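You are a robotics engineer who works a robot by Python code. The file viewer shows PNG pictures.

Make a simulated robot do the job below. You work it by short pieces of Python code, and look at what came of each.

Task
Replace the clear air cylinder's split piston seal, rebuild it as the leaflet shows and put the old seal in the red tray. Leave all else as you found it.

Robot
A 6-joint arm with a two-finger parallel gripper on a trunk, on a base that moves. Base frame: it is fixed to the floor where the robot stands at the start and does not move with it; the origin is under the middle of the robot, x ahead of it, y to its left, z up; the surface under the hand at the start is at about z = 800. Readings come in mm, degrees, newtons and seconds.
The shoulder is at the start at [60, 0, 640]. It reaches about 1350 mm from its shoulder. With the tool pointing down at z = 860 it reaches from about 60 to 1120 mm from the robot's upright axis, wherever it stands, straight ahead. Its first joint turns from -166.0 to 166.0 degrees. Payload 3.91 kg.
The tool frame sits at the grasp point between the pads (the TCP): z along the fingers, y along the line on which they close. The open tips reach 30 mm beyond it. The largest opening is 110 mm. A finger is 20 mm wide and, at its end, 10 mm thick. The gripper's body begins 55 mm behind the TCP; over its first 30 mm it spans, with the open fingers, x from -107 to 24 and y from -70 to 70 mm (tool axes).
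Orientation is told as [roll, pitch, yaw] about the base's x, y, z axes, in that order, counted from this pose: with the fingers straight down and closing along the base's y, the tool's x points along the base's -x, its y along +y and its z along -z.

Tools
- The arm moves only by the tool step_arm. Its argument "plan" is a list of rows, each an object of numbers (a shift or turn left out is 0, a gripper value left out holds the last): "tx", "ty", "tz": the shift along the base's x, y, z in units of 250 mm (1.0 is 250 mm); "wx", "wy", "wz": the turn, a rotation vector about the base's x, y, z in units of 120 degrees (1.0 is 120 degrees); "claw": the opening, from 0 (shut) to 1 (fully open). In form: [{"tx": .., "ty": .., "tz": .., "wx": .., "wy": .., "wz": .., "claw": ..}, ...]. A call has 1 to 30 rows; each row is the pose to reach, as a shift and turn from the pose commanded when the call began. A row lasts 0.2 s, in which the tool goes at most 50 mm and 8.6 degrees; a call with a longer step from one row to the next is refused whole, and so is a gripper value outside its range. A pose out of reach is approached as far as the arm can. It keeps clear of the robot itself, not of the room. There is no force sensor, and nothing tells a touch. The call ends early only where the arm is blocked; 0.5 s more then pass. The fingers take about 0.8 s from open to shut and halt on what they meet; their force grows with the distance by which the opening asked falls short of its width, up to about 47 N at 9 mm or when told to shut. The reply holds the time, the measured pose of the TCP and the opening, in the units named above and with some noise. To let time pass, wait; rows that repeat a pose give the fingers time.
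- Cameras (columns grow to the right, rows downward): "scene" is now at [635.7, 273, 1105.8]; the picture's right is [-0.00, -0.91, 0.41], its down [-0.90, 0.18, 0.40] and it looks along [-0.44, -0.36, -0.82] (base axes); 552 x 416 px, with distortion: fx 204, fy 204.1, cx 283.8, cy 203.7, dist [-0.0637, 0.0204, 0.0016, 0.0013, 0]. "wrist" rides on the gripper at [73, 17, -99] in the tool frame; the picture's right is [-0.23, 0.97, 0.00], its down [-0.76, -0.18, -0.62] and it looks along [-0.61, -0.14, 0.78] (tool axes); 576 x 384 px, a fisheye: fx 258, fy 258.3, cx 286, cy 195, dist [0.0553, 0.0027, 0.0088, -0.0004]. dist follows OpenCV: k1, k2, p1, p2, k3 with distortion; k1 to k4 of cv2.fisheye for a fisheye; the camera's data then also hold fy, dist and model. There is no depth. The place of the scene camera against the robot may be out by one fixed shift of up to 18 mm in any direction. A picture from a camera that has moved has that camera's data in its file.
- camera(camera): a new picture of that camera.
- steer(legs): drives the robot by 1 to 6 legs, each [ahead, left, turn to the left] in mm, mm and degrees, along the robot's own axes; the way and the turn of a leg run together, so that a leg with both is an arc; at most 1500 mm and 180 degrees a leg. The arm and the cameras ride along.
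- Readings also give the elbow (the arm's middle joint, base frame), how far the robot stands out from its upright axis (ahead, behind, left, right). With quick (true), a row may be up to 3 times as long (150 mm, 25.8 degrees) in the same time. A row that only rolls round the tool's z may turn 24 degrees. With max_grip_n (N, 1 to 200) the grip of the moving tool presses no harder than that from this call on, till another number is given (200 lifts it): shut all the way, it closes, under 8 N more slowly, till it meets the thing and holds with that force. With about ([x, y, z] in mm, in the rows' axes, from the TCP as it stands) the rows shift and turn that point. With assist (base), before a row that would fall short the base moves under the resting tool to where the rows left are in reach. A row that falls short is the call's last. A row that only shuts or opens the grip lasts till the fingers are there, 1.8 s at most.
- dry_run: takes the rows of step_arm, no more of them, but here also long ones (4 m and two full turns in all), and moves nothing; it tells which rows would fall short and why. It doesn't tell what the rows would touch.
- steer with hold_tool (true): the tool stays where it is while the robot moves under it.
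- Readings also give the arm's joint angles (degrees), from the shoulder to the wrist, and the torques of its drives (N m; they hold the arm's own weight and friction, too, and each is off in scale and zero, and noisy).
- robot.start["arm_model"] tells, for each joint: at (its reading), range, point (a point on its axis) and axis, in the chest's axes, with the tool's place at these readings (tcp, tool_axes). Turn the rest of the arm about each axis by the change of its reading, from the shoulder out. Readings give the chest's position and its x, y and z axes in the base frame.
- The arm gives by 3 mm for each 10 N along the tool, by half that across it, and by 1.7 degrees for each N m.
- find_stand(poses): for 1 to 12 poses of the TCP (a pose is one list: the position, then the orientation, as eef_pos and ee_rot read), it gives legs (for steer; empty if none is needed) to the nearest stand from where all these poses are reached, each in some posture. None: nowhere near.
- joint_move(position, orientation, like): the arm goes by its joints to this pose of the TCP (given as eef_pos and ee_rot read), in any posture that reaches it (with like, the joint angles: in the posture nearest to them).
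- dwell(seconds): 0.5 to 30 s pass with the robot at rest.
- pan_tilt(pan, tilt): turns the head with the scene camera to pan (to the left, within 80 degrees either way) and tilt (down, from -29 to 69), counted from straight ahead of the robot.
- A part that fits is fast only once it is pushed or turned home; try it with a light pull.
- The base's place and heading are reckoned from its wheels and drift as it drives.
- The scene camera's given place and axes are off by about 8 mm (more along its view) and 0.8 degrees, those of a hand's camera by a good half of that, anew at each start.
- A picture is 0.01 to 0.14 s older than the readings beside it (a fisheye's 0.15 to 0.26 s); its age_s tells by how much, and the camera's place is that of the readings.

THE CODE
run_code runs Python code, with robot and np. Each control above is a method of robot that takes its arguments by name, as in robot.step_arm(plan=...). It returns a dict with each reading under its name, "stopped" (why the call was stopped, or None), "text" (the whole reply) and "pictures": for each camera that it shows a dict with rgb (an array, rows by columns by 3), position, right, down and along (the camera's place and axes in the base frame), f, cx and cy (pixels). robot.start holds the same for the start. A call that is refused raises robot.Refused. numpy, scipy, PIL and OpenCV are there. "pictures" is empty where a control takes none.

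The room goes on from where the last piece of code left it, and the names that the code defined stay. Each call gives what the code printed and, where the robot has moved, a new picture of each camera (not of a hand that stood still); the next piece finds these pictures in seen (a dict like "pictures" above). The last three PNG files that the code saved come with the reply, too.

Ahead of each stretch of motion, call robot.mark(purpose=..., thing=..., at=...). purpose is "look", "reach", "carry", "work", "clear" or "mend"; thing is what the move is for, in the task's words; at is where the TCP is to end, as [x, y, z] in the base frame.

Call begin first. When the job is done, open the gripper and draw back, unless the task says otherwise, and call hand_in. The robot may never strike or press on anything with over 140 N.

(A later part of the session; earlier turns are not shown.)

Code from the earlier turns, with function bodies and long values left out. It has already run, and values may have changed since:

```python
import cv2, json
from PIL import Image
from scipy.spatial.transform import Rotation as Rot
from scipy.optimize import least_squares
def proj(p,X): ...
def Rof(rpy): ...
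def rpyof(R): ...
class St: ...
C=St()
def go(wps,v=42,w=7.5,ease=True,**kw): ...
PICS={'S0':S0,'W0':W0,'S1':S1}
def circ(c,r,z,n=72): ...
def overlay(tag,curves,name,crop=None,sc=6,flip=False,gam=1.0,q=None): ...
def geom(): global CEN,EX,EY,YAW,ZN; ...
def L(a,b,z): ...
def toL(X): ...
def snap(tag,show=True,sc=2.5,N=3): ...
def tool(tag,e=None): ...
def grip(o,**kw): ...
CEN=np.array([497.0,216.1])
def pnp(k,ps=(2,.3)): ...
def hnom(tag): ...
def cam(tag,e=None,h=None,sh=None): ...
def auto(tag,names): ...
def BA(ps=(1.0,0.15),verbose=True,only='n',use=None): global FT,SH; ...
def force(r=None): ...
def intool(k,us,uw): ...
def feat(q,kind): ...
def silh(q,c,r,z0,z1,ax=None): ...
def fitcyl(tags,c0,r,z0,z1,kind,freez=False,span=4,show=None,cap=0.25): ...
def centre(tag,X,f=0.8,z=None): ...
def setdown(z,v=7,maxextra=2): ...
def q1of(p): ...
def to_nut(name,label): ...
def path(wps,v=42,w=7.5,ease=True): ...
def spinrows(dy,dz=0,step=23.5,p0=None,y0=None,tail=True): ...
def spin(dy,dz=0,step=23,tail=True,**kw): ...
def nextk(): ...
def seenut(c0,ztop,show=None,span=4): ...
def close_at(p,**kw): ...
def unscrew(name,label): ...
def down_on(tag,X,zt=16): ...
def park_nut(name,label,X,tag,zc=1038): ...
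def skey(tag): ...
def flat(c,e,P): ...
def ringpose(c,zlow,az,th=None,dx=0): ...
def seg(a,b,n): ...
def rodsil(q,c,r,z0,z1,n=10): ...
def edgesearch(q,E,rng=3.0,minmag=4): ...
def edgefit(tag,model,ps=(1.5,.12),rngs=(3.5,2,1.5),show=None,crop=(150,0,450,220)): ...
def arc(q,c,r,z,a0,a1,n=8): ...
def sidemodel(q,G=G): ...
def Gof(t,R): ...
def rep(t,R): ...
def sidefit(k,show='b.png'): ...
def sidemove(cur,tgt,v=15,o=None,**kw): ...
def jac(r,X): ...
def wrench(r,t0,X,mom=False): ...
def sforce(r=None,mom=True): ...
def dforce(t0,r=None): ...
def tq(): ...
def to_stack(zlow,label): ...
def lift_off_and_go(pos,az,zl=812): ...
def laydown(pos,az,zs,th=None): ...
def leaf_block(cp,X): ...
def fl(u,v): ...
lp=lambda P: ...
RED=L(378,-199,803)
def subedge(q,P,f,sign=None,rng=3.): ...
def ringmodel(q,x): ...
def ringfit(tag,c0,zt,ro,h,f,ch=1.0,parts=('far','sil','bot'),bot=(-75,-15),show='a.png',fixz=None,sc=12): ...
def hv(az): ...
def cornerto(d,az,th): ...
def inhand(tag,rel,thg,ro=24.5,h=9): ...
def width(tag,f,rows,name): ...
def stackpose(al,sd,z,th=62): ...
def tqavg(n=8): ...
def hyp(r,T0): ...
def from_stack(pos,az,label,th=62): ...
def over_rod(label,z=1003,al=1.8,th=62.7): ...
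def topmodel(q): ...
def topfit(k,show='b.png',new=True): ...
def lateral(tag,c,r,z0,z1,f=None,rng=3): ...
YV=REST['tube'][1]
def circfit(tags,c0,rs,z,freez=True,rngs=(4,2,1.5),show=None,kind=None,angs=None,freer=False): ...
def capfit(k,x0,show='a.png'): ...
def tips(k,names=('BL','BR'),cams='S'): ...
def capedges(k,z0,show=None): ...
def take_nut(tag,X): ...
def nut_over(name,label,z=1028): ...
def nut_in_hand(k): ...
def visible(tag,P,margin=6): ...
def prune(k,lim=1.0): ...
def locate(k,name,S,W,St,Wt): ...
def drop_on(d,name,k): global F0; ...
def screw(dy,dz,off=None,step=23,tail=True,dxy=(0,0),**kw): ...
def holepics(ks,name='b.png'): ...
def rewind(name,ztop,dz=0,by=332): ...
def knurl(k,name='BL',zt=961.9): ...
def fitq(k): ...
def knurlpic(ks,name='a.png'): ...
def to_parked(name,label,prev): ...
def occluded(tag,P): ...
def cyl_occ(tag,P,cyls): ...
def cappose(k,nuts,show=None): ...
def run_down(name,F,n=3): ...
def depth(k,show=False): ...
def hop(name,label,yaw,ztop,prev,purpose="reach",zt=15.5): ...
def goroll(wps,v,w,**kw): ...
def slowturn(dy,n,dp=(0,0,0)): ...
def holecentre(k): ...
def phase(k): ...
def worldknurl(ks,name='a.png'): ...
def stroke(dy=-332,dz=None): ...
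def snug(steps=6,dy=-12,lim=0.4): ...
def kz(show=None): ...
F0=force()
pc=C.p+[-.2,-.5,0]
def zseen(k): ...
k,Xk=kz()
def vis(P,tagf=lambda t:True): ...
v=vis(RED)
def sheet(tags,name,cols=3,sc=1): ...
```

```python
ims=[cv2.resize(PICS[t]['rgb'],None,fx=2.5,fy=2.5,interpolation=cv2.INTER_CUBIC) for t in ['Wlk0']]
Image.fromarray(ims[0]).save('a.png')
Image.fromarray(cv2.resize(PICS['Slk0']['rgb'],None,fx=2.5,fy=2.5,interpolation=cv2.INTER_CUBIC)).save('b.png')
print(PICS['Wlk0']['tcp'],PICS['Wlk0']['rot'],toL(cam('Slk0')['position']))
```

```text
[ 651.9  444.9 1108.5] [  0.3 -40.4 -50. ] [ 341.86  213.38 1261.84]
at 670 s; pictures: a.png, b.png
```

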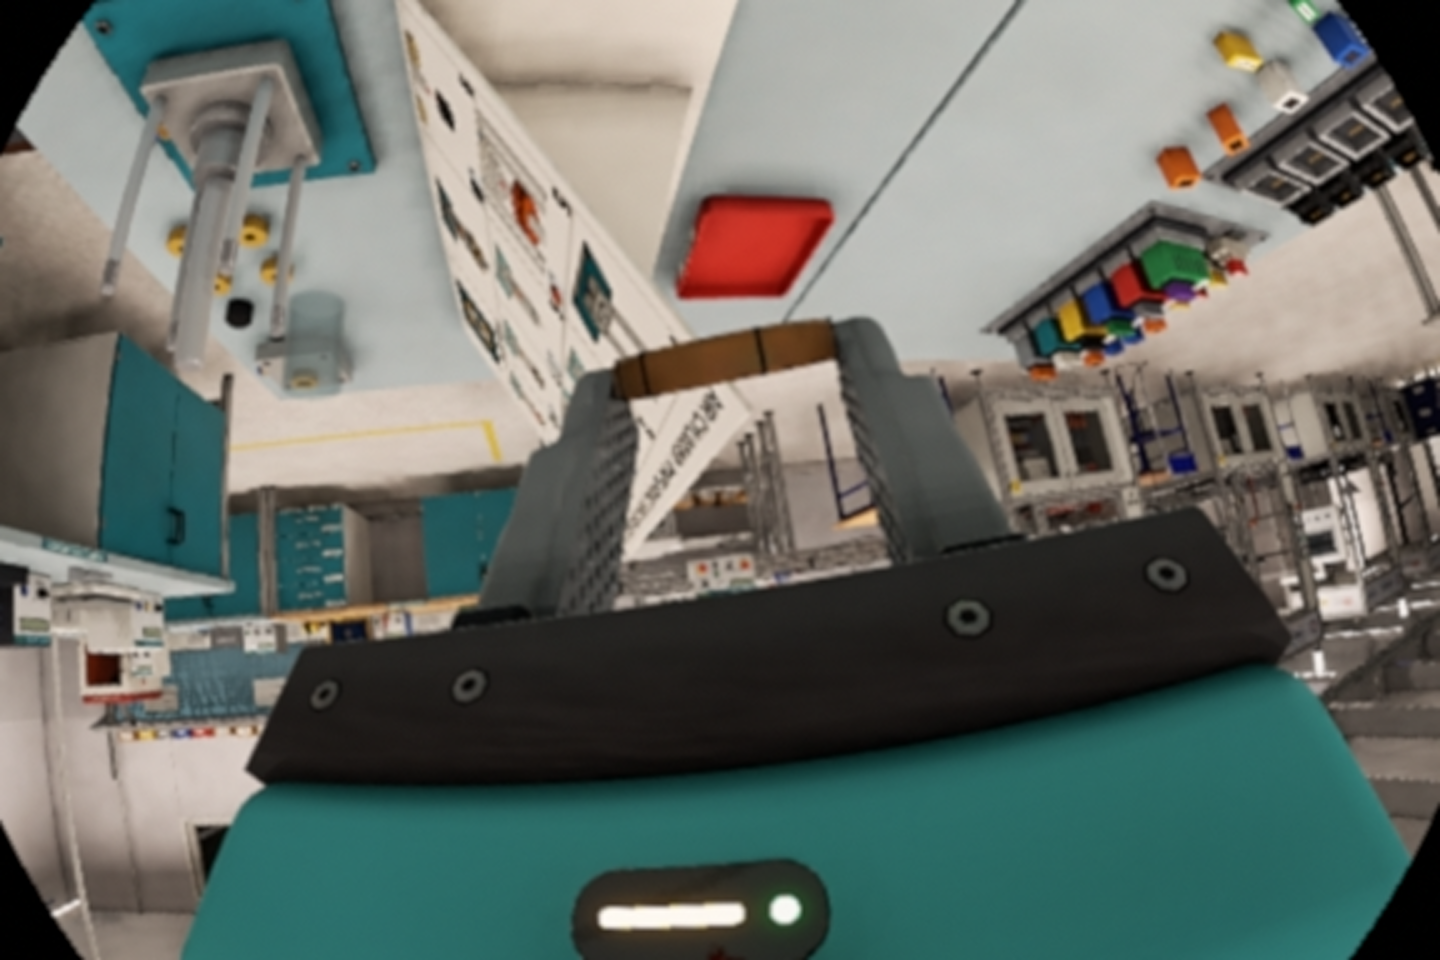

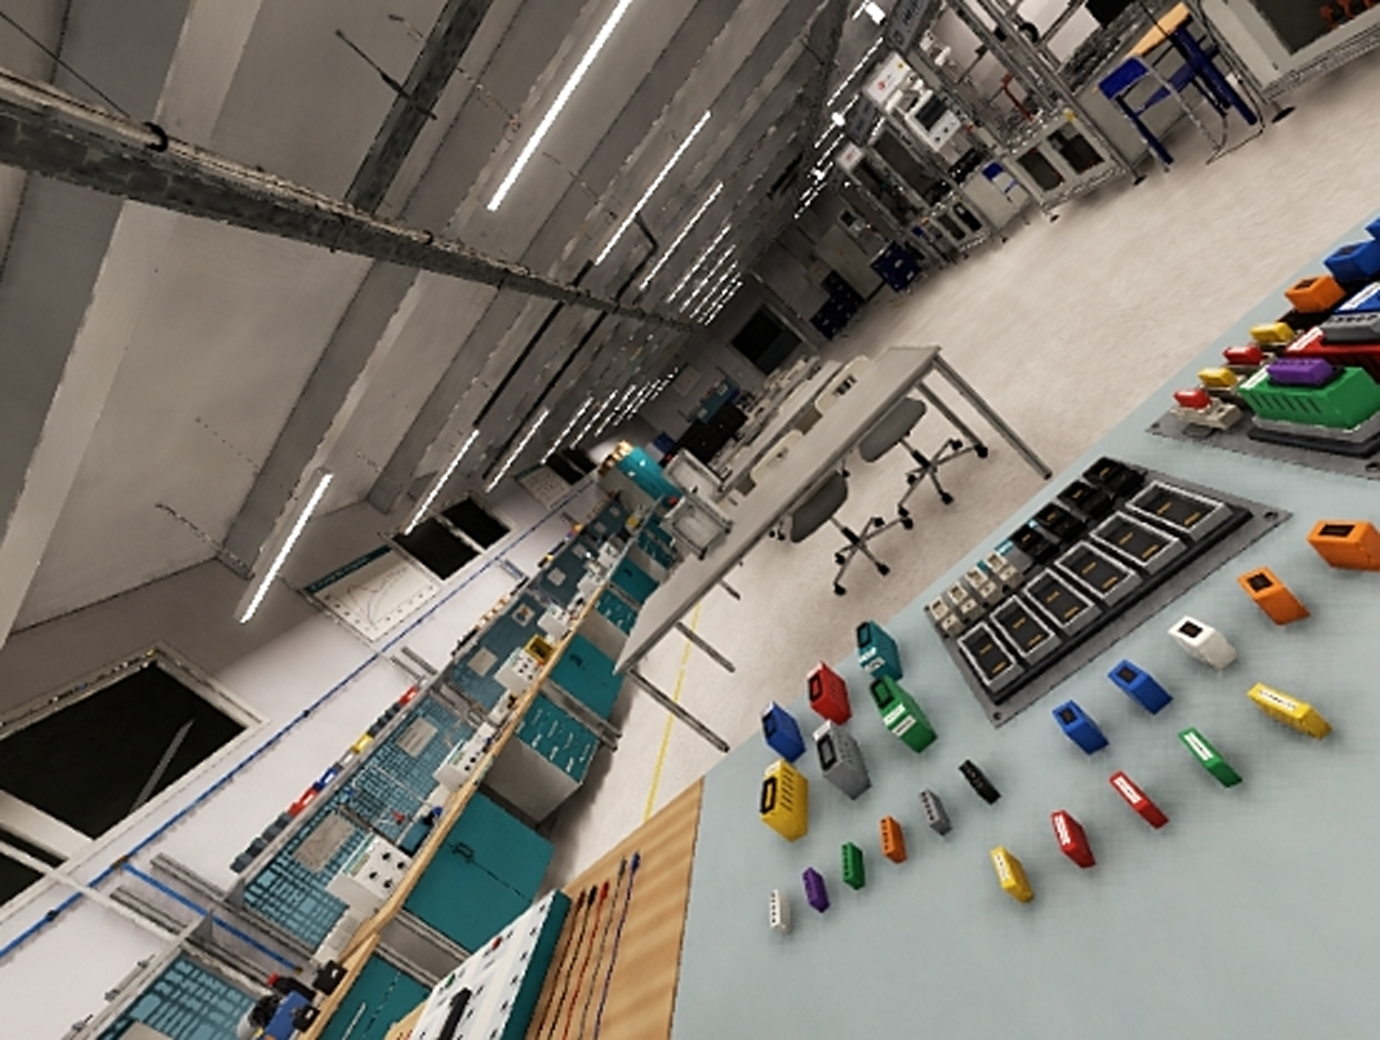

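```python
def floormap(t,z=0,A=(-1800,1000),B=(-2400,600),s=4):
    q=cam(t);a=np.arange(A[1],A[0],-s);b=np.arange(B[1],B[0],-s);aa,bb=np.meshgrid(a,b,indexing='ij')
    P=np.c_[CEN[0]+aa.ravel()*EX[0]+bb.ravel()*EY[0],CEN[1]+aa.ravel()*EX[1]+bb.ravel()*EY[1],np.full(aa.size,z)]
    d=P-q['position'];c=d@q['along']/np.linalg.norm(d,axis=1);uv=proj(q,P).astype(np.float32);uv[c<(0.05 if t[0]=='W' else .45)]=-10
    im=cv2.remap(q['rgb'],uv[:,0].reshape(aa.shape),uv[:,1].reshape(aa.shape),cv2.INTER_LINEAR)
    px=lambda a_,b_:(int((B[1]-b_)/s),int((A[1]-a_)/s))
    for a_ in range(-1500,1001,500): cv2.line(im,px(a_,B[1]),px(a_,B[0]),(255,255,0),1);cv2.putText(im,str(a_),px(a_,B[1]),0,.45,(255,0,0),1)
    for b_ in range(-2000,501,500): cv2.line(im,px(A[0],b_),px(A[1],b_),(255,255,0),1);cv2.putText(im,str(b_),px(A[0]+30,b_),0,.45,(255,0,0),1)
    for c_ in [(-538,-65),(-538,-815)]: cv2.circle(im,px(*c_),int(305/s),(255,0,255),1)
    cv2.putText(im,t,(600,20),0,.7,(255,0,0),2);return im
Image.fromarray(np.vstack([np.hstack([floormap('S0'),floormap('Sk4')]),np.hstack([floormap('Wlk0'),floormap('WnD')])])).save('a.png')
```

```text
at 670 s; pictures: a.png
```

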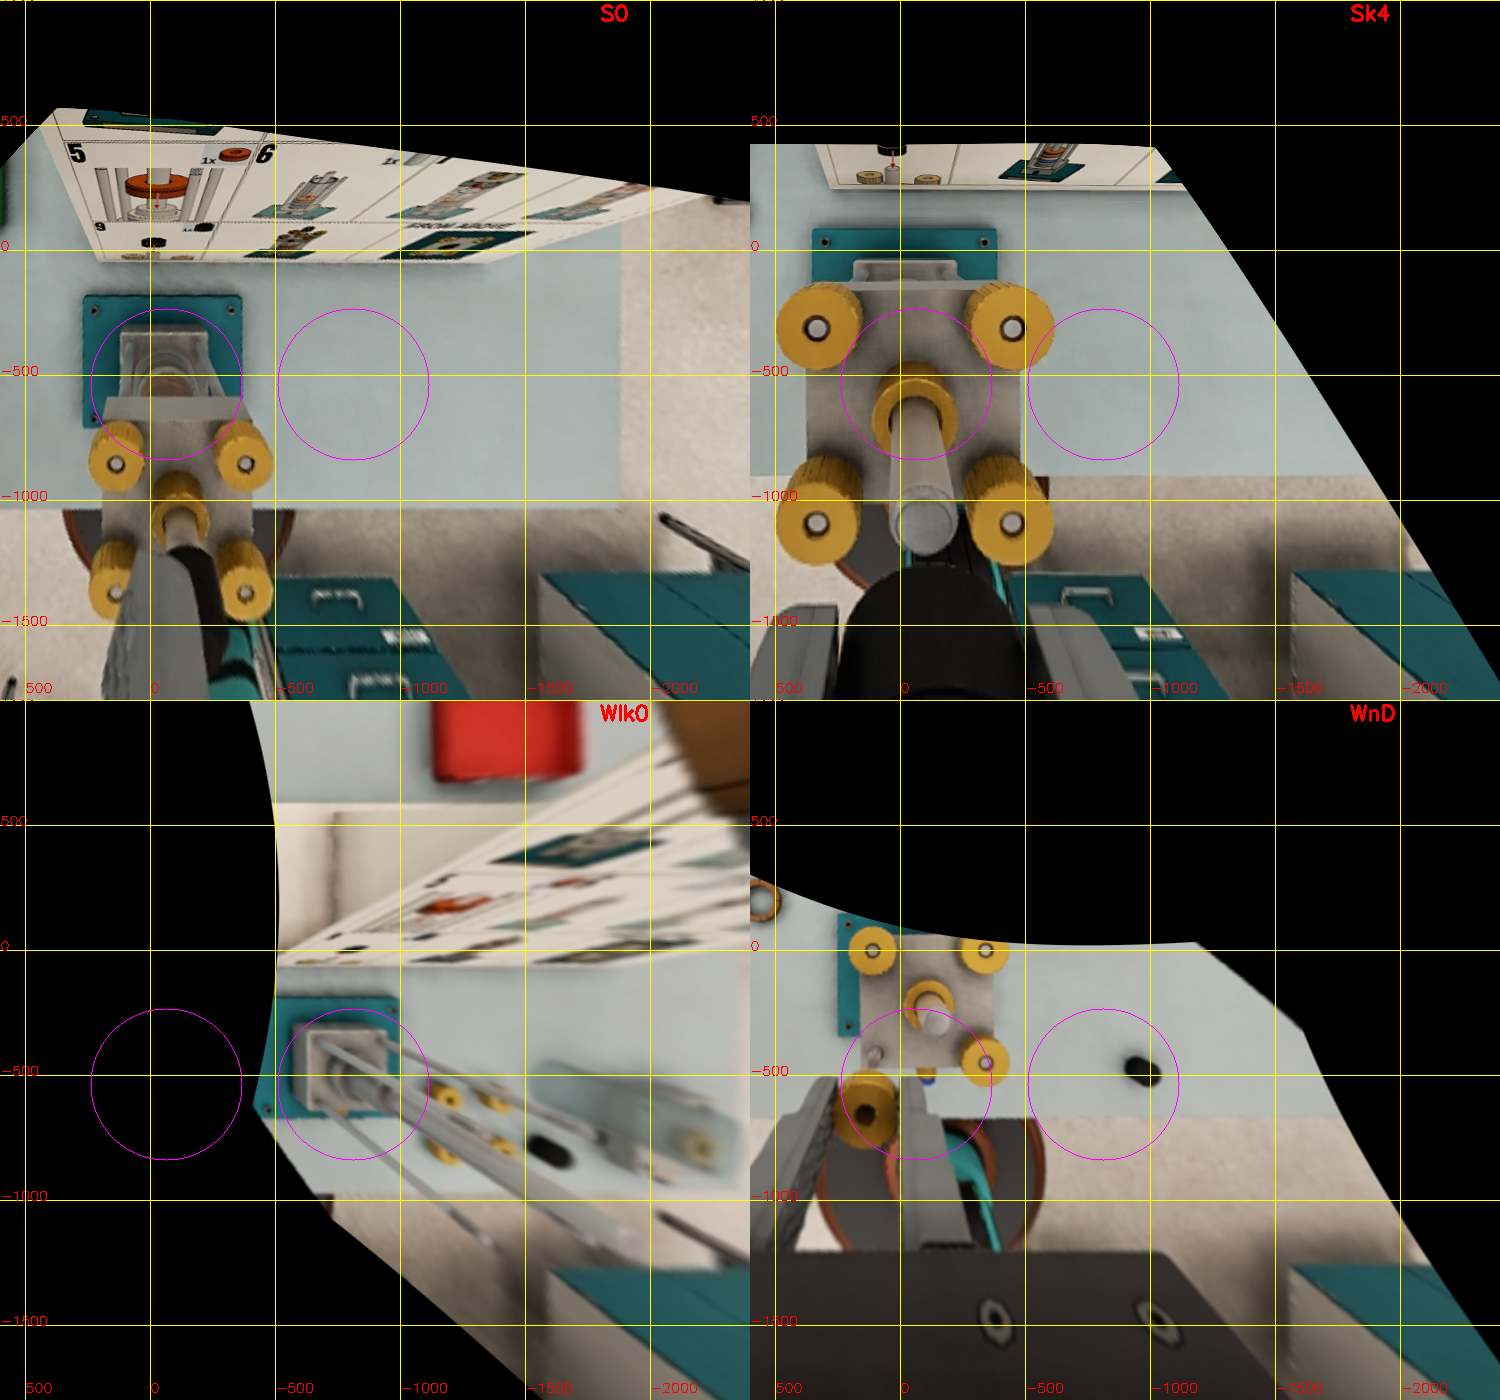

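```python
c=[(t,np.round(toL(cam(t)['position'])).astype(int).tolist()) for t in PICS if toL(cam(t)['position'])[0]<-170]
print(c)
Image.fromarray(np.vstack([np.hstack([floormap('Wk1'),floormap('Wk3')]),np.hstack([floormap('Wtube5'),floormap('Wcap2')])])).save('a.png')
```

```text
[('W2', [-265, -138, 1043]), ('W3', [-264, -138, 1041]), ('W8', [-180, -247, 942]), ('W9', [-181, -247, 934]), ('W23', [-178, -198, 950]), ('Wor11', [-251, 198, 823]), ('Wor12', [-252, 201, 809]), ('Wor13', [-252, 200, 810]), ('Wwh4', [-251, 291, 808]), ('Wwh5', [-252, 289, 807]), ('Wwh6', [-252, 290, 808]), ('Wor14', [-251, 200, 809]), ('W55', [-178, -188, 965]), ('W96', [-178, -124, 965]), ('W97', [-178, -124, 965]), ('Wk1', [-180, -249, 967]), ('Wk2', [-182, -246, 931]), ('Wk3', [-182, -246, 932])]
at 670 s; pictures: a.png
```

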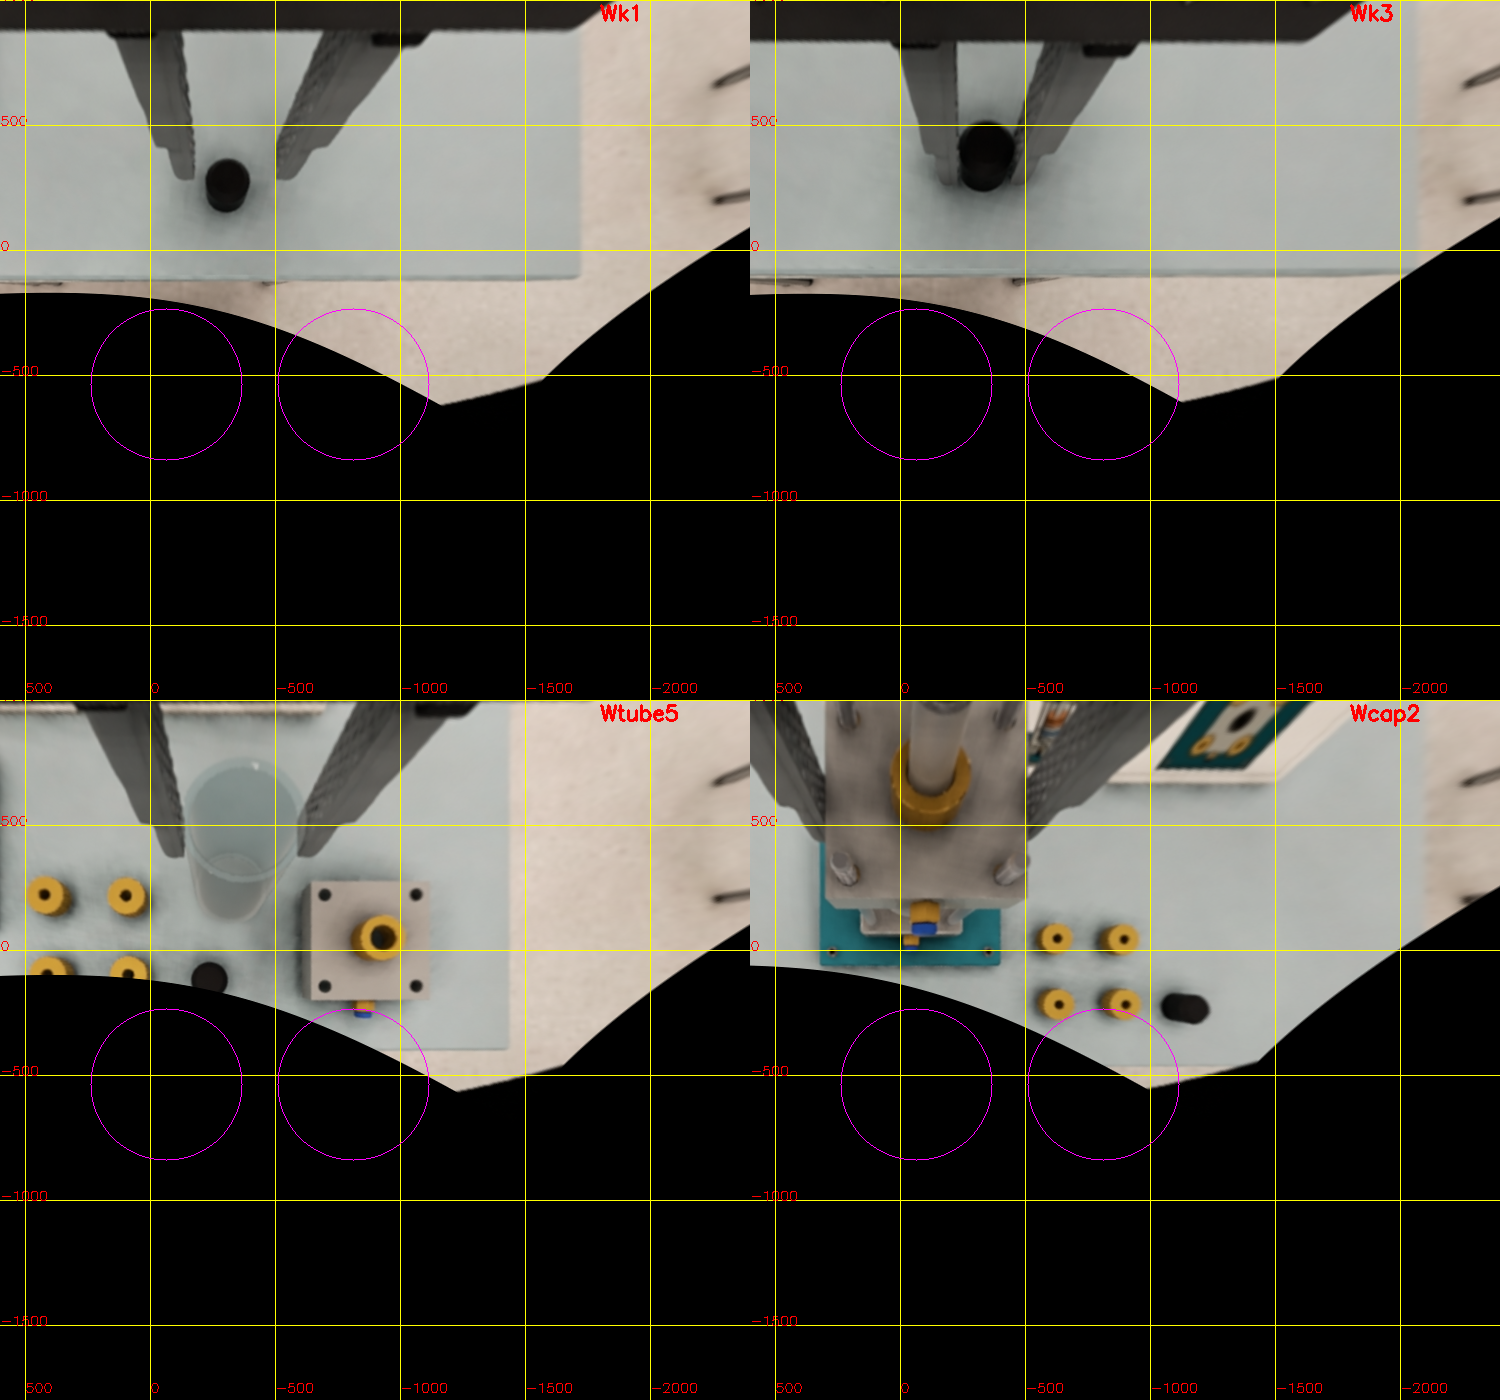

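```python
for t in ['Wos%d'%i for i in range(6)]+['Wse9','Wlk0','Wns0','Wns1','Wns2']:
    p=PICS[t];R_=Rof(p['rot']);print(t,toL(Gof(np.array(p['tcp']),R_)),p['rot'],p.get('opening'),p.get('head'))
print(PICS['Wos5'].keys())
k='k122';q=cam('S'+k);u=proj(q,L(85,175,805))[0].astype(int)
a=overlay('S'+k,[circ(L(85,175,0)[:2],24.5,809)],'a.png',(u[0]-40,u[1]-40,u[0]+40,u[1]+40),8)
q=cam('W'+k);u=proj(q,L(85,175,805))[0].astype(int)
b=overlay('W'+k,[circ(L(85,175,0)[:2],24.5,809)],'a.png',(u[0]-32,u[1]-32,u[0]+32,u[1]+32),10)
Image.fromarray(np.hstack([a,b])).save('a.png')
sheet(['Sos3','Wos3','Sos4','Wos4','Sos5','Wos5'],'b.png',cols=2)
```

```text
Wos0 [-12.07  12.13 852.26] [  0.  -62.2 -28.3] None [79.9, 0.0]
Wos1 [  3.31  -0.96 848.56] [  0.  -62.2 -28.4] None [79.9, 0.0]
Wos2 [  3.23  -1.37 851.9 ] [ -0.2 -62.3 -28.1] None [79.9, 0.0]
Wos3 [  2.23  -0.86 880.6 ] [ -0.2 -62.3 -28.1] None [79.9, 0.0]
Wos4 [ 88.6  172.93 812.74] [ -0.1 -54.2  -8.1] None [79.9, 0.0]
Wos5 [ 87.26 175.42 803.04] [ -0.1 -54.2  -8.1] None [79.9, 0.0]
Wse9 [  3.31  -0.96 848.56] [  0.  -62.2 -28.4] None [79.9, 0.0]
Wlk0 [ 218.66  163.75 1079.17] [  0.3 -40.4 -50. ] None [79.9, 0.0]
Wns0 [187.23 247.73 834.97] [  0.1 -55.2  -8.4] None [79.9, 0.0]
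Wns1 [202.31 246.53 806.51] [ -0.5 -57.1  -8.1] None [79.9, 0.0]
Wns2 [   3.42   -1.96 1003.9 ] [ -0.2 -59.9 -28. ] None [79.9, 0.0]
dict_keys(['position', 'right', 'down', 'along', 'f', 'cx', 'cy', 'fy', 'dist', 'model', 'age_s', 'rgb', 'sd', 'tcp', 'rot', 'head', 'open', 'cmd'])
at 670 s; pictures: a.png, b.png
```

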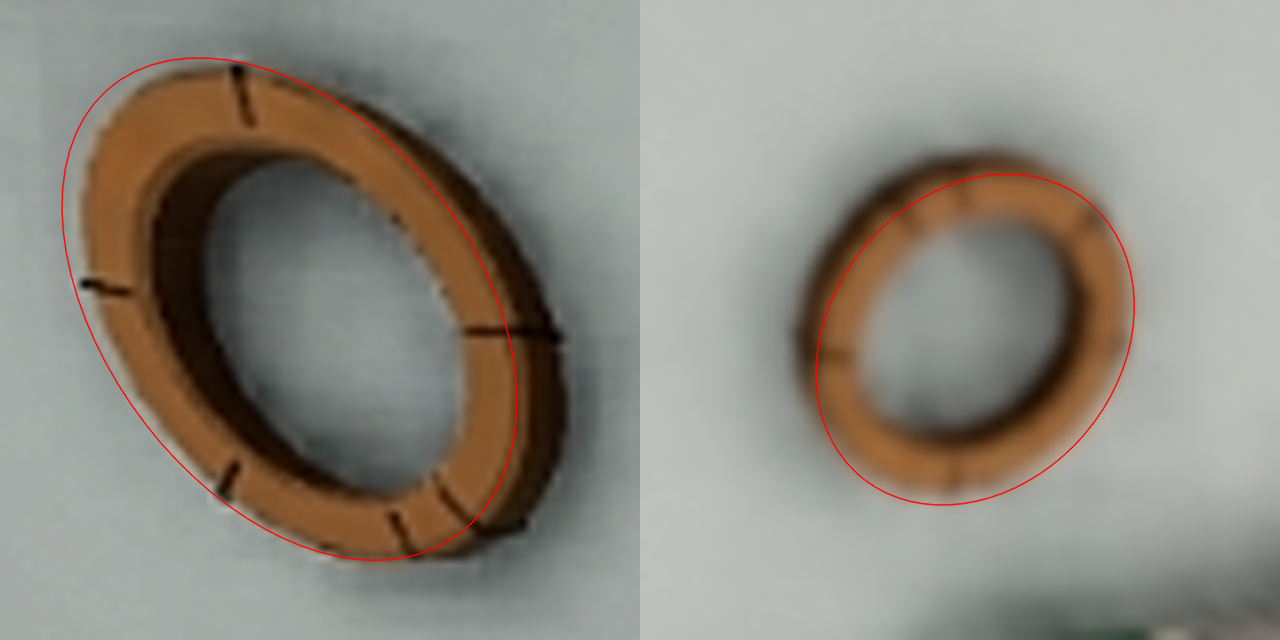

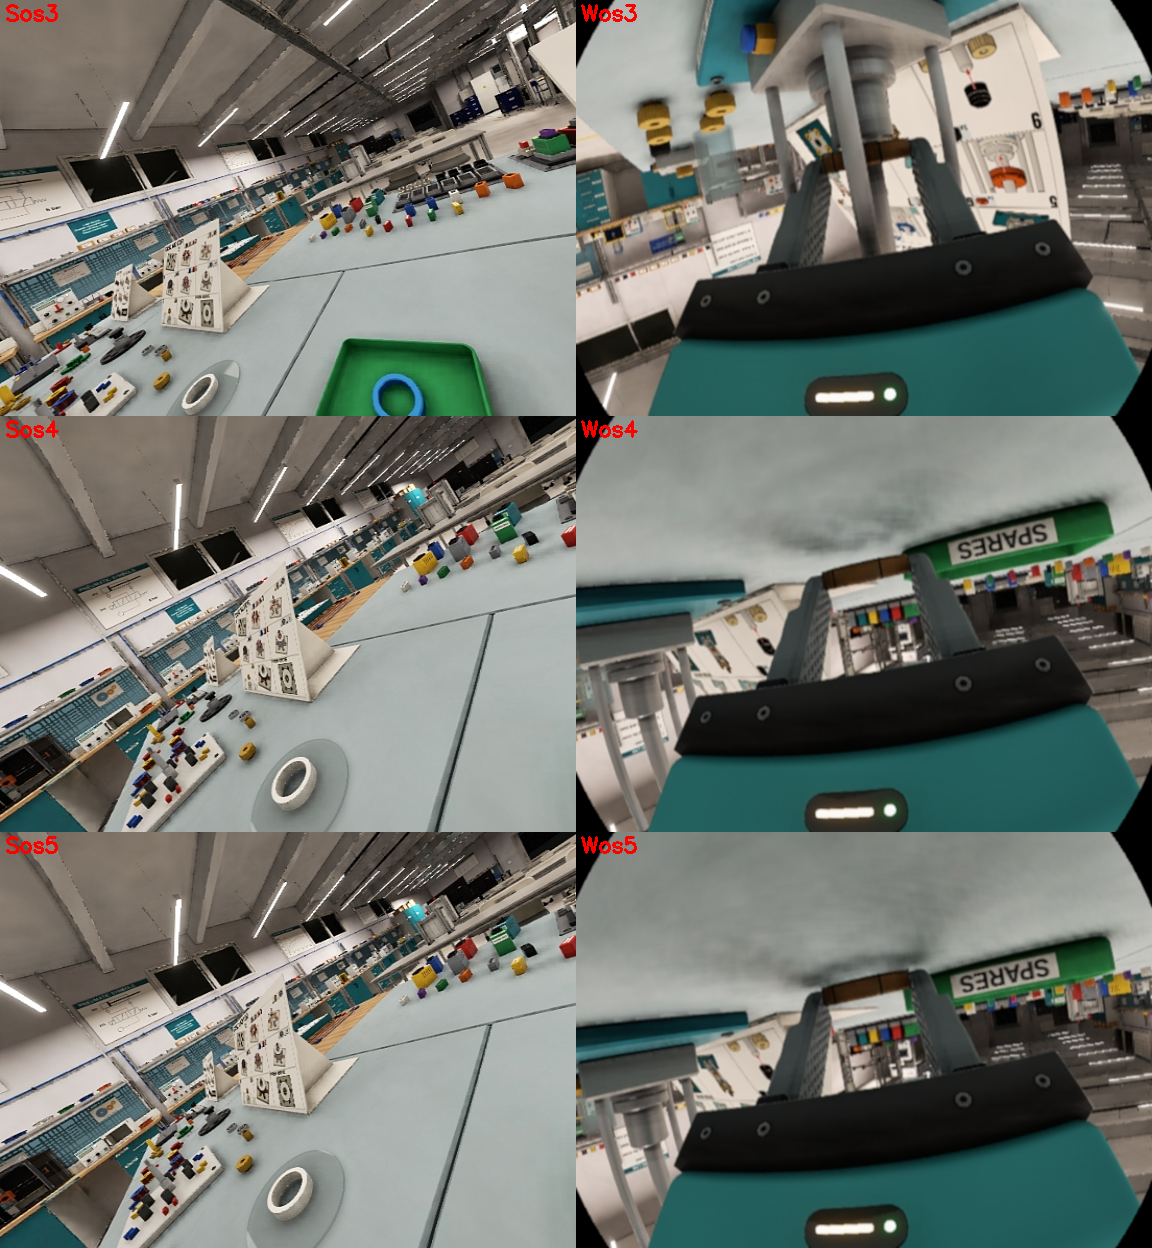

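```python
AM=robot.start['arm_model'];A0=np.array(AM['at']);AP=np.array(AM['point']);AX=np.array(AM['axis'])
def fk(q,chest,Rc=np.eye(3)):
    Rm=np.eye(3);tm=np.zeros(3);pts=[]
    for i in range(7):
        pts.append(Rm@AP[i]+tm)
        if i==2: continue
        Ri=Rot.from_rotvec(AX[i]/np.linalg.norm(AX[i])*np.radians(q[i]-A0[i])).as_matrix()
        tm=Rm@(AP[i]-Ri@AP[i])+tm;Rm=Rm@Ri
    pts.append(Rm@np.array(AM['tcp'])+tm)
    return np.array(pts)@Rc.T+chest,Rc@Rm@np.array(AM['tool_axes']).T
def ik(p,R,q0,chest,Rc=np.eye(3)):
    def f(x):
        P,Rt=fk(np.insert(x,2,0),chest,Rc);return np.r_[P[-1]-p,200*Rot.from_matrix(Rt@R.T).as_rotvec()]
    s=least_squares(f,np.delete(q0,2));return np.insert(s.x,2,0),np.linalg.norm(s.fun)
q0=np.array(C.last['joint angles']);ch0=np.array(C.last['chest position'])
P,Rt=fk(q0,ch0);print(P[-1],C.last['eef_pos'],P[3],C.last['elbow'],rpyof(Rt))
# leaflet as a point cloud: front panel, rear support (taken as full width)
LF=np.array([L(a0+(257-a0)*s,b,800+262*s) for a0 in(128,300) for s in np.linspace(0,1,14) for b in np.linspace(-356,68,22)])
def segd(A,B,Q):
    t=np.clip((Q-A)@(B-A)/((B-A)@(B-A)),0,1);return np.linalg.norm(Q-A-t[:,None]*(B-A),axis=1).min()
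def boxd(p,R,lo,hi,Q):
    X=(Q-p)@R;return np.linalg.norm(np.maximum(np.maximum(lo-X,X-hi),0),axis=1).min()
def clear(p,R,q,chest,Rc=np.eye(3)):
    P,_=fk(q,chest,Rc)
    return dict(fore=segd(P[4],P[5],LF),wrist=segd(P[5],P[7]-85*R[:,2],LF),body=boxd(p,R,np.array([-150,-72,-150]),np.array([100,72,-55]),LF),head=boxd(p,R,np.array([-150,-60,-100]),np.array([-30,60,10]),LF),fing=boxd(p,R,np.array([-10,-48,-55]),np.array([10,48,30]),LF),wz=P[5][2])
for s,fw in[(750,0),(800,40),(850,50)]:
  for th,az in[(48,90),(48,105),(48,115)]:
    ch=ch0+np.r_[fw*EX-s*EY,0];p,e=ringpose(L(380,-212,0),805,YV+az,th);R=Rof(e)
    q,err=ik(p,R,np.array([-45,40,0,60,-60,60,0.]),ch);print(s,fw,th,az,np.round(q),'%.1f'%err,{a:round(b) for a,b in clear(p,R,q,ch).items()})
```

```text
[ 492.63  213.99 1013.6 ] [497.0, 216.5, 1011.9] [  -1.84  -29.41 1230.02] [1.8, -27.2, 1232.3] [ 0.38 -0.52 16.66]
750 0 48 90 [-44.  42.   0.  61.  49.  61. -81.] 0.0 {'fore': 73, 'wrist': 94, 'body': 8, 'head': 28, 'fing': 33, 'wz': 970}
750 0 48 105 [-43.  47.   0.  52.  49.  75. -89.] 0.0 {'fore': 86, 'wrist': 114, 'body': 30, 'head': 22, 'fing': 34, 'wz': 970}
750 0 48 115 [-43.  52.   0.  43.  48.  86. -93.] 0.0 {'fore': 88, 'wrist': 127, 'body': 27, 'head': 11, 'fing': 35, 'wz': 970}
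800 40 48 90 [-48.  41.   0.  64.  49.  57. -79.] 0.0 {'fore': 78, 'wrist': 94, 'body': 8, 'head': 28, 'fing': 33, 'wz': 970}
800 40 48 105 [-47.  46.   0.  55.  49.  72. -87.] 0.0 {'fore': 94, 'wrist': 114, 'body': 30, 'head': 22, 'fing': 34, 'wz': 970}
800 40 48 115 [-47.  50.   0.  47.  48.  82. -92.] 0.0 {'fore': 98, 'wrist': 127, 'body': 27, 'head': 11, 'fing': 35, 'wz': 970}
850 50 48 90 [-51.  43.   0.  60.  48.  56. -76.] 0.0 {'fore': 82, 'wrist': 94, 'body': 8, 'head': 28, 'fing': 33, 'wz': 970}
850 50 48 105 [-50.  48.   0.  50.  48.  71. -84.] 0.0 {'fore': 99, 'wrist': 114, 'body': 30, 'head': 22, 'fing': 34, 'wz': 970}
850 50 48 115 [-49.  53.   0.  41.  48.  82. -88.] 0.0 {'fore': 104, 'wrist': 127, 'body': 27, 'head': 11, 'fing': 35, 'wz': 970}
at 670 s; pictures: none, as the robot has not moved
```

```python
for s,fw in[(880,55),(950,60)]:
  for th,az in[(50,105),(52,108)]:
    ch=ch0+np.r_[fw*EX-s*EY,0];p,e=ringpose(L(384,-222,0),805,YV+az,th);R=Rof(e)
    q,err=ik(p,R,np.array([-45,40,0,60,49,60,-80.]),ch);print(s,fw,th,az,np.round(q),'%.1f'%err,{a:round(b) for a,b in clear(p,R,q,ch).items()})
# where the old seal lies
Xo=fitcyl(['Sk122','Wk122'],L(85,175,0)[:2],24.5,800.8,808.3,'y',False,show='a.png');print(toL(Xo))
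TH2=50;AZ2=YV-8
CY=np.array([L(a,b,z) for a in(-47,0,47) for b in(-47,0,47) for z in np.linspace(800,962,12)]+[L(a,b,1001) for a,b in[(13,0),(0,13),(-13,0),(0,-13)]])
pp,ee=ringpose(Xo,830,AZ2,TH2,-14);p0=C.p.copy()
W1=[(p0+[0,0,42],(0,0,YV),None),(L(8,95,1052),(0,-10,YV-2),52),(L(42,180,975),(0,-31,YV-5),66),(pp,ee,None)]
ps,_=path(W1);q=q0.copy()
for p,R,c in ps:
    q,err=ik(p,R,q,ch0);cl=clear(p,R,q,ch0)
    print(np.round(toL(p)),np.round(q),{a:round(b) for a,b in cl.items()},'cyl',round(min(boxd(p,R,np.array([-150,-72,-150]),np.array([100,72,-55]),CY),boxd(p,R,np.array([-10,-55*c-20,-55]),np.array([10,55*c+20,30]),CY))))
```

```text
880 55 50 105 [-50.  50.   0.  48.  50.  71. -84.] 0.0 {'fore': 115, 'wrist': 118, 'body': 35, 'head': 27, 'fing': 38, 'wz': 964}
880 55 52 108 [-50.  51.   0.  46.  52.  74. -86.] 0.0 {'fore': 122, 'wrist': 122, 'body': 36, 'head': 26, 'fing': 38, 'wz': 958}
950 60 50 105 [-54.  56.   0.  36.  48.  72. -77.] 0.0 {'fore': 121, 'wrist': 118, 'body': 35, 'head': 27, 'fing': 38, 'wz': 964}
950 60 52 108 [-53.  58.   0.  33.  51.  75. -79.] 0.0 {'fore': 127, 'wrist': 122, 'body': 36, 'head': 26, 'fing': 38, 'wz': 958}
fit [528.12 407.88 808.3 ] in tool [-85.34 174.51 204.02] score 0.361
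[ 84.64 174.57 808.3 ]
[  -1.    0. 1035.] [-26. -10.   0. 104.   0.  86.  10.] {'fore': 313, 'wrist': 257, 'body': 109, 'head': 81, 'fing': 197, 'wz': 1240} cyl 4
[  -0.   24. 1052.] [-29. -10.   0. 103.  -0.  86.  13.] {'fore': 329, 'wrist': 267, 'body': 120, 'head': 89, 'fing': 203, 'wz': 1257} cyl 21
[   3.   65. 1052.] [-34. -10.   0. 103.  -2.  82.  19.] {'fore': 338, 'wrist': 269, 'body': 126, 'head': 92, 'fing': 199, 'wz': 1256} cyl 24
[  11.  105. 1051.] [-39. -10.   0. 103.  -5.  77.  25.] {'fore': 346, 'wrist': 270, 'body': 133, 'head': 93, 'fing': 191, 'wz': 1252} cyl 49
[  23.  139. 1034.] [-43.  -9.   0. 105.  -9.  70.  32.] {'fore': 348, 'wrist': 266, 'body': 131, 'head': 86, 'fing': 173, 'wz': 1229} cyl 62
[  35.  167. 1006.] [-47.  -9.   0. 108. -15.  61.  40.] {'fore': 349, 'wrist': 261, 'body': 128, 'head': 81, 'fing': 156, 'wz': 1192} cyl 69
[ 42. 180. 972.] [-50.  -9.   0. 113. -24.  53.  49.] {'fore': 348, 'wrist': 253, 'body': 130, 'head': 81, 'fing': 141, 'wz': 1146} cyl 72
[ 47. 180. 933.] [-51.  -9.   0. 118. -35.  45.  60.] {'fore': 341, 'wrist': 240, 'body': 130, 'head': 77, 'fing': 122, 'wz': 1093} cyl 67
[ 51. 180. 892.] [-52.  -8.   0. 123. -50.  39.  76.] {'fore': 330, 'wrist': 225, 'body': 127, 'head': 71, 'fing': 104, 'wz': 1037} cyl 62
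[ 53. 179. 868.] [-53.  -7.   0. 126. -59.  37.  86.] {'fore': 322, 'wrist': 215, 'body': 124, 'head': 68, 'fing': 93, 'wz': 1004} cyl 60
[ 54. 179. 859.] [-53.  -6.   0. 127. -63.  37.  90.] {'fore': 319, 'wrist': 211, 'body': 123, 'head': 66, 'fing': 89, 'wz': 991} cyl 60
[ 54. 179. 857.] [-53.  -6.   0. 127. -64.  37.  91.] {'fore': 318, 'wrist': 211, 'body': 123, 'head': 66, 'fing': 89, 'wz': 989} cyl 60
at 670 s; pictures: a.png
```

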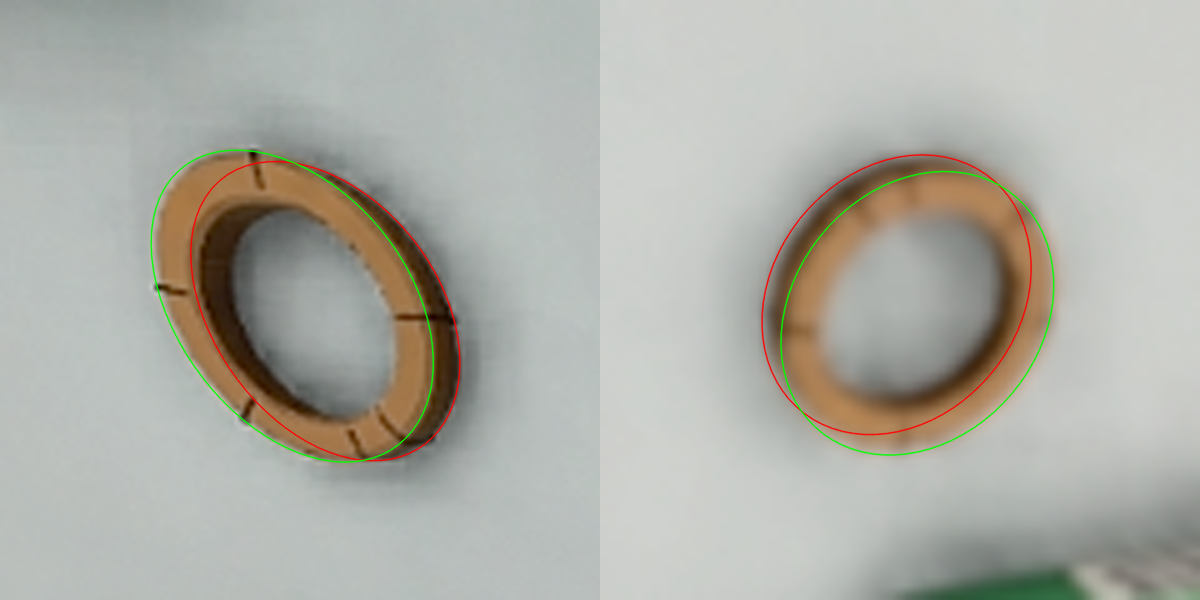

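```python
robot.mark(purpose="clear",thing="black rod cap",at=[float(C.p[0]),float(C.p[1]),1058.]);grip(42,quiet=True)
pg,_=ringpose(Xo,802,AZ2,TH2,0)
robot.mark(purpose="reach",thing="old seal",at=[*map(float,pg)])
W1=[(p0+[0,0,48],(0,0,YV),None),(L(8,95,1058),(0,-10,YV-2),54),(L(42,180,975),(0,-31,YV-5),66),(pp,ee,None)]
go(W1,w=8)
snap('o1',show=False);X=fitcyl(['So1','Wo1'],Xo[:2],24.5,800.8,808.3,'y',True,show='a.png');t,R=tool('Wo1');print(toL(X),toL(Gof(t,R)))
```

```text
t 673.8 pos [498.5, 403.4, 854.5] rot [-0.2, -50.1, 8.6] open 66.2 stopped None | cmd [497.92 403.3  856.94] [  0.   -50.     8.63] 
   q [-53.4, -6.3, 0.0, 127.7, -64.2, 37.0, 91.3] tq [-0.49, -21.93, 0.26, -26.07, -1.14, -0.04, 0.15]
fit [528.7  408.51 806.46] in tool [17.21  0.72 54.31] score 0.375
[ 85.37 175.01 806.46] [ 71.39 176.34 827.58]
at 674 s; pictures: scene, wrist, a.png
```

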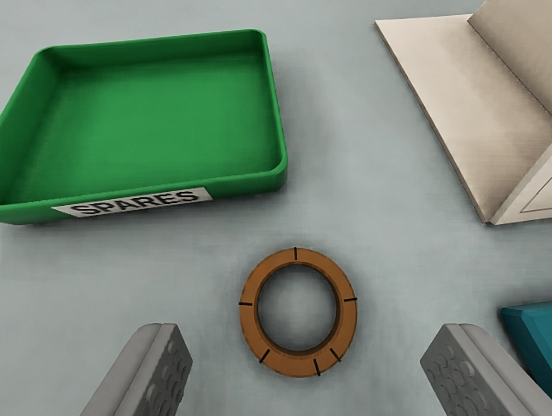

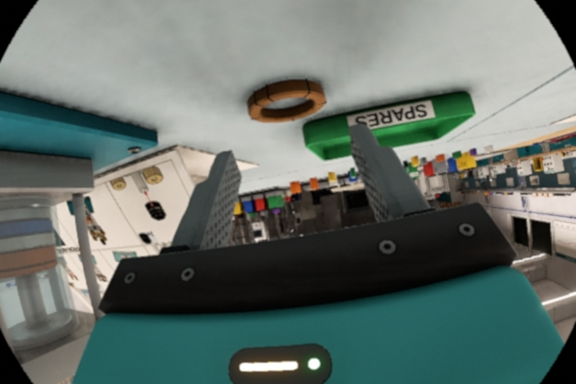

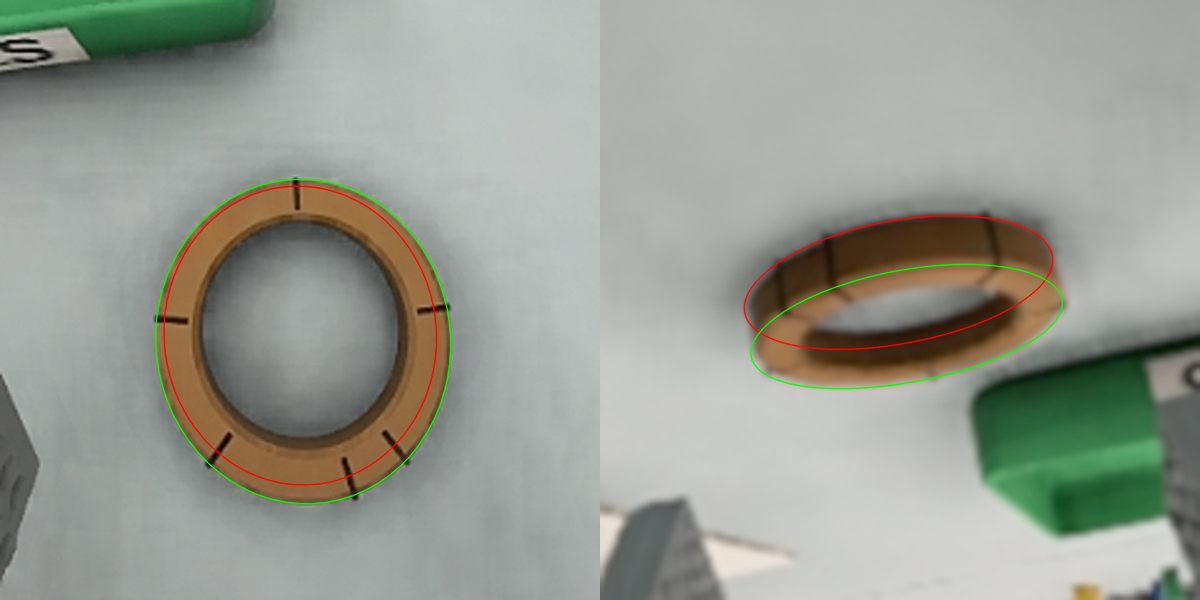

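```python
d=X-Gof(t,R);d[2]+=-8.3+2.4;print(d)
p=C.p+d
go([(p+[0,0,9]-2*hv(AZ2)[0],None,62),(p,None,60)],v=10,quiet=True)
snap('o2',show=False);X=fitcyl(['So2','Wo2'],X[:2],24.5,799,806.5,'y',True,show='a.png');t,R=tool('Wo2');g=Gof(t,R);print(toL(X),toL(g),'corner above table',g[2]-X[2]+8.3,C.last['joint torques'])
```

```text
[ 13.77   2.73 -27.02]
fit [529.37 409.54 807.91] in tool [ 5.32  0.38 26.58] score 0.252
[ 86.31 175.81 807.91] [ 85.85 175.48 802.13] corner above table 2.5189510113884133 [-0.37, -24.89, 1.31, -26.03, -0.89, 0.08, -0.01]
at 675 s; pictures: scene, wrist, a.png
```

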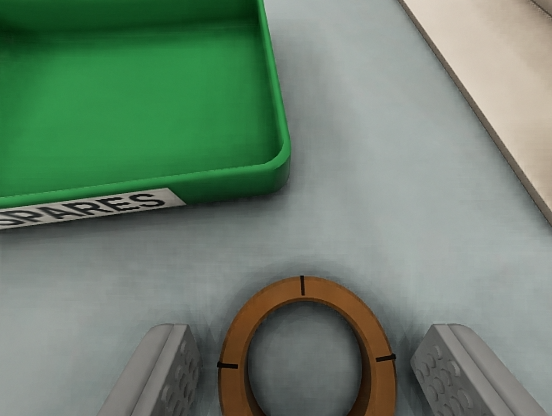

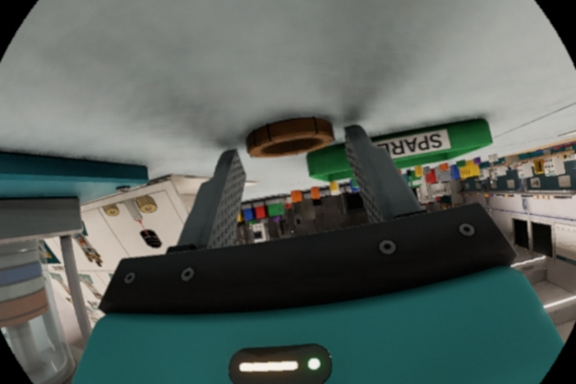

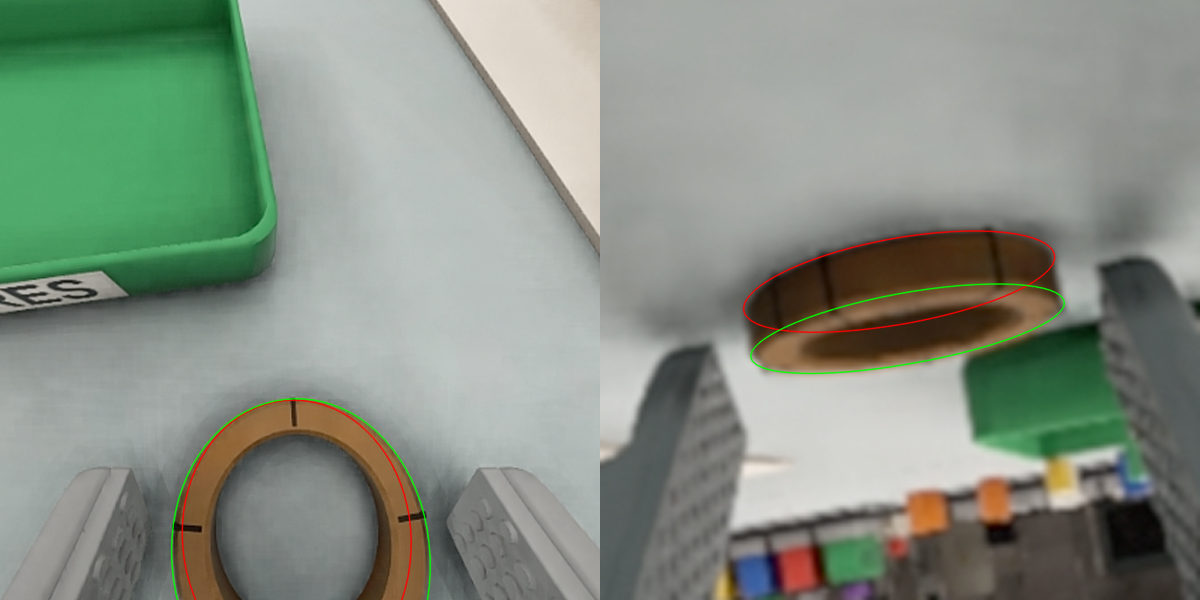

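```python
close_at(C.p.copy())
snap('o3',show=False);X=fitcyl(['So3','Wo3'],X[:2],24.5,800.4,807.9,'y',True,show='a.png');t,R=tool('Wo3');XO=(X-[0,0,8.3]-t)@R;print('ring bottom centre in tool',XO)
p0=C.p.copy();q=np.array(C.last['joint angles'])
pt,et=ringpose(L(10,200,0),1075,YV+40,TH2)
W2=[(p0+[0,0,40],None,None),(ringpose(L(60,190,0),960,YV-2,TH2)+(None,)),(ringpose(L(25,200,0),1050,YV+22,TH2)+(None,)),(pt,et,None)]
def check(W,q,ch,Rc=np.eye(3),**kw):
    ps,_=path(W,**kw)
    for p,R,c in ps:
        q,err=ik(p,R,q,ch,Rc);cl=clear(p,R,q,ch,Rc)
        print(np.round(toL(Gof(p,R))),np.round(q),'%.0f'%err,{a:round(b) for a,b in cl.items()},'cyl',round(min(boxd(p,R,np.array([-150,-72,-150]),np.array([100,72,-55]),CY),boxd(p,R,np.array([-10,-48,-55]),np.array([10,48,30]),CY))))
    return q
qt=check(W2,q,ch0)
```

```text
t 676.6 pos [513.3, 406.3, 829.2] rot [-0.2, -50.0, 8.8] open 47.5 stopped None | cmd [511.69 406.03 829.92] [  0.   -50.     8.63] 
   q [-52.2, -3.9, 0.0, 128.4, -68.0, 34.9, 95.2] tq [0.38, -24.06, 0.06, -25.2, -0.94, 0.18, 0.11]
fit [530.05 409.04 808.23] in tool [ 5.16  0.23 26.48] score 0.251
ring bottom centre in tool [11.51  0.25 31.81]
[ 85. 175. 826.] [-52.  -5.   0. 127. -64.  36.  91.] 0 {'fore': 304, 'wrist': 198, 'body': 109, 'head': 54, 'fing': 78, 'wz': 985} cyl 60
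[ 83. 176. 864.] [-52.  -7.   0. 124. -59.  38.  84.] 0 {'fore': 321, 'wrist': 214, 'body': 126, 'head': 69, 'fing': 92, 'wz': 1023} cyl 61
[ 76. 181. 902.] [-53.  -9.   0. 122. -54.  39.  78.] 0 {'fore': 343, 'wrist': 234, 'body': 148, 'head': 90, 'fing': 111, 'wz': 1060} cyl 69
[ 66. 187. 938.] [-53. -11.   0. 120. -50.  41.  71.] 0 {'fore': 366, 'wrist': 258, 'body': 171, 'head': 115, 'fing': 134, 'wz': 1097} cyl 75
[ 55. 192. 975.] [-53. -13.   0. 117. -45.  41.  62.] 0 {'fore': 389, 'wrist': 281, 'body': 194, 'head': 139, 'fing': 157, 'wz': 1134} cyl 74
[  44.  195. 1006.] [-53. -15.   0. 116. -37.  39.  50.] 0 {'fore': 406, 'wrist': 299, 'body': 215, 'head': 163, 'fing': 177, 'wz': 1165} cyl 73
[  35.  198. 1029.] [-51. -17.   0. 115. -27.  37.  36.] 0 {'fore': 416, 'wrist': 312, 'body': 232, 'head': 184, 'fing': 191, 'wz': 1188} cyl 77
[  27.  200. 1047.] [-49. -18.   0. 114. -16.  36.  21.] 0 {'fore': 422, 'wrist': 322, 'body': 244, 'head': 201, 'fing': 202, 'wz': 1205} cyl 84
[  20.  201. 1060.] [-47. -19.   0. 113.  -4.  36.   5.] 0 {'fore': 424, 'wrist': 327, 'body': 252, 'head': 213, 'fing': 212, 'wz': 1219} cyl 91
[  14.  201. 1070.] [-44. -19.   0. 113.   8.  37. -11.] 0 {'fore': 422, 'wrist': 330, 'body': 256, 'head': 222, 'fing': 218, 'wz': 1229} cyl 94
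[  11.  200. 1074.] [-43. -19.   0. 112.  15.  39. -20.] 0 {'fore': 419, 'wrist': 330, 'body': 256, 'head': 224, 'fing': 221, 'wz': 1233} cyl 90
[  10.  200. 1075.] [-42. -19.   0. 112.  17.  39. -23.] 0 {'fore': 418, 'wrist': 329, 'body': 256, 'head': 225, 'fing': 221, 'wz': 1234} cyl 89
[  10.  200. 1075.] [-42. -19.   0. 112.  18.  40. -24.] 0 {'fore': 417, 'wrist': 329, 'body': 256, 'head': 225, 'fing': 221, 'wz': 1234} cyl 88
at 677 s; pictures: scene, wrist, a.png
```

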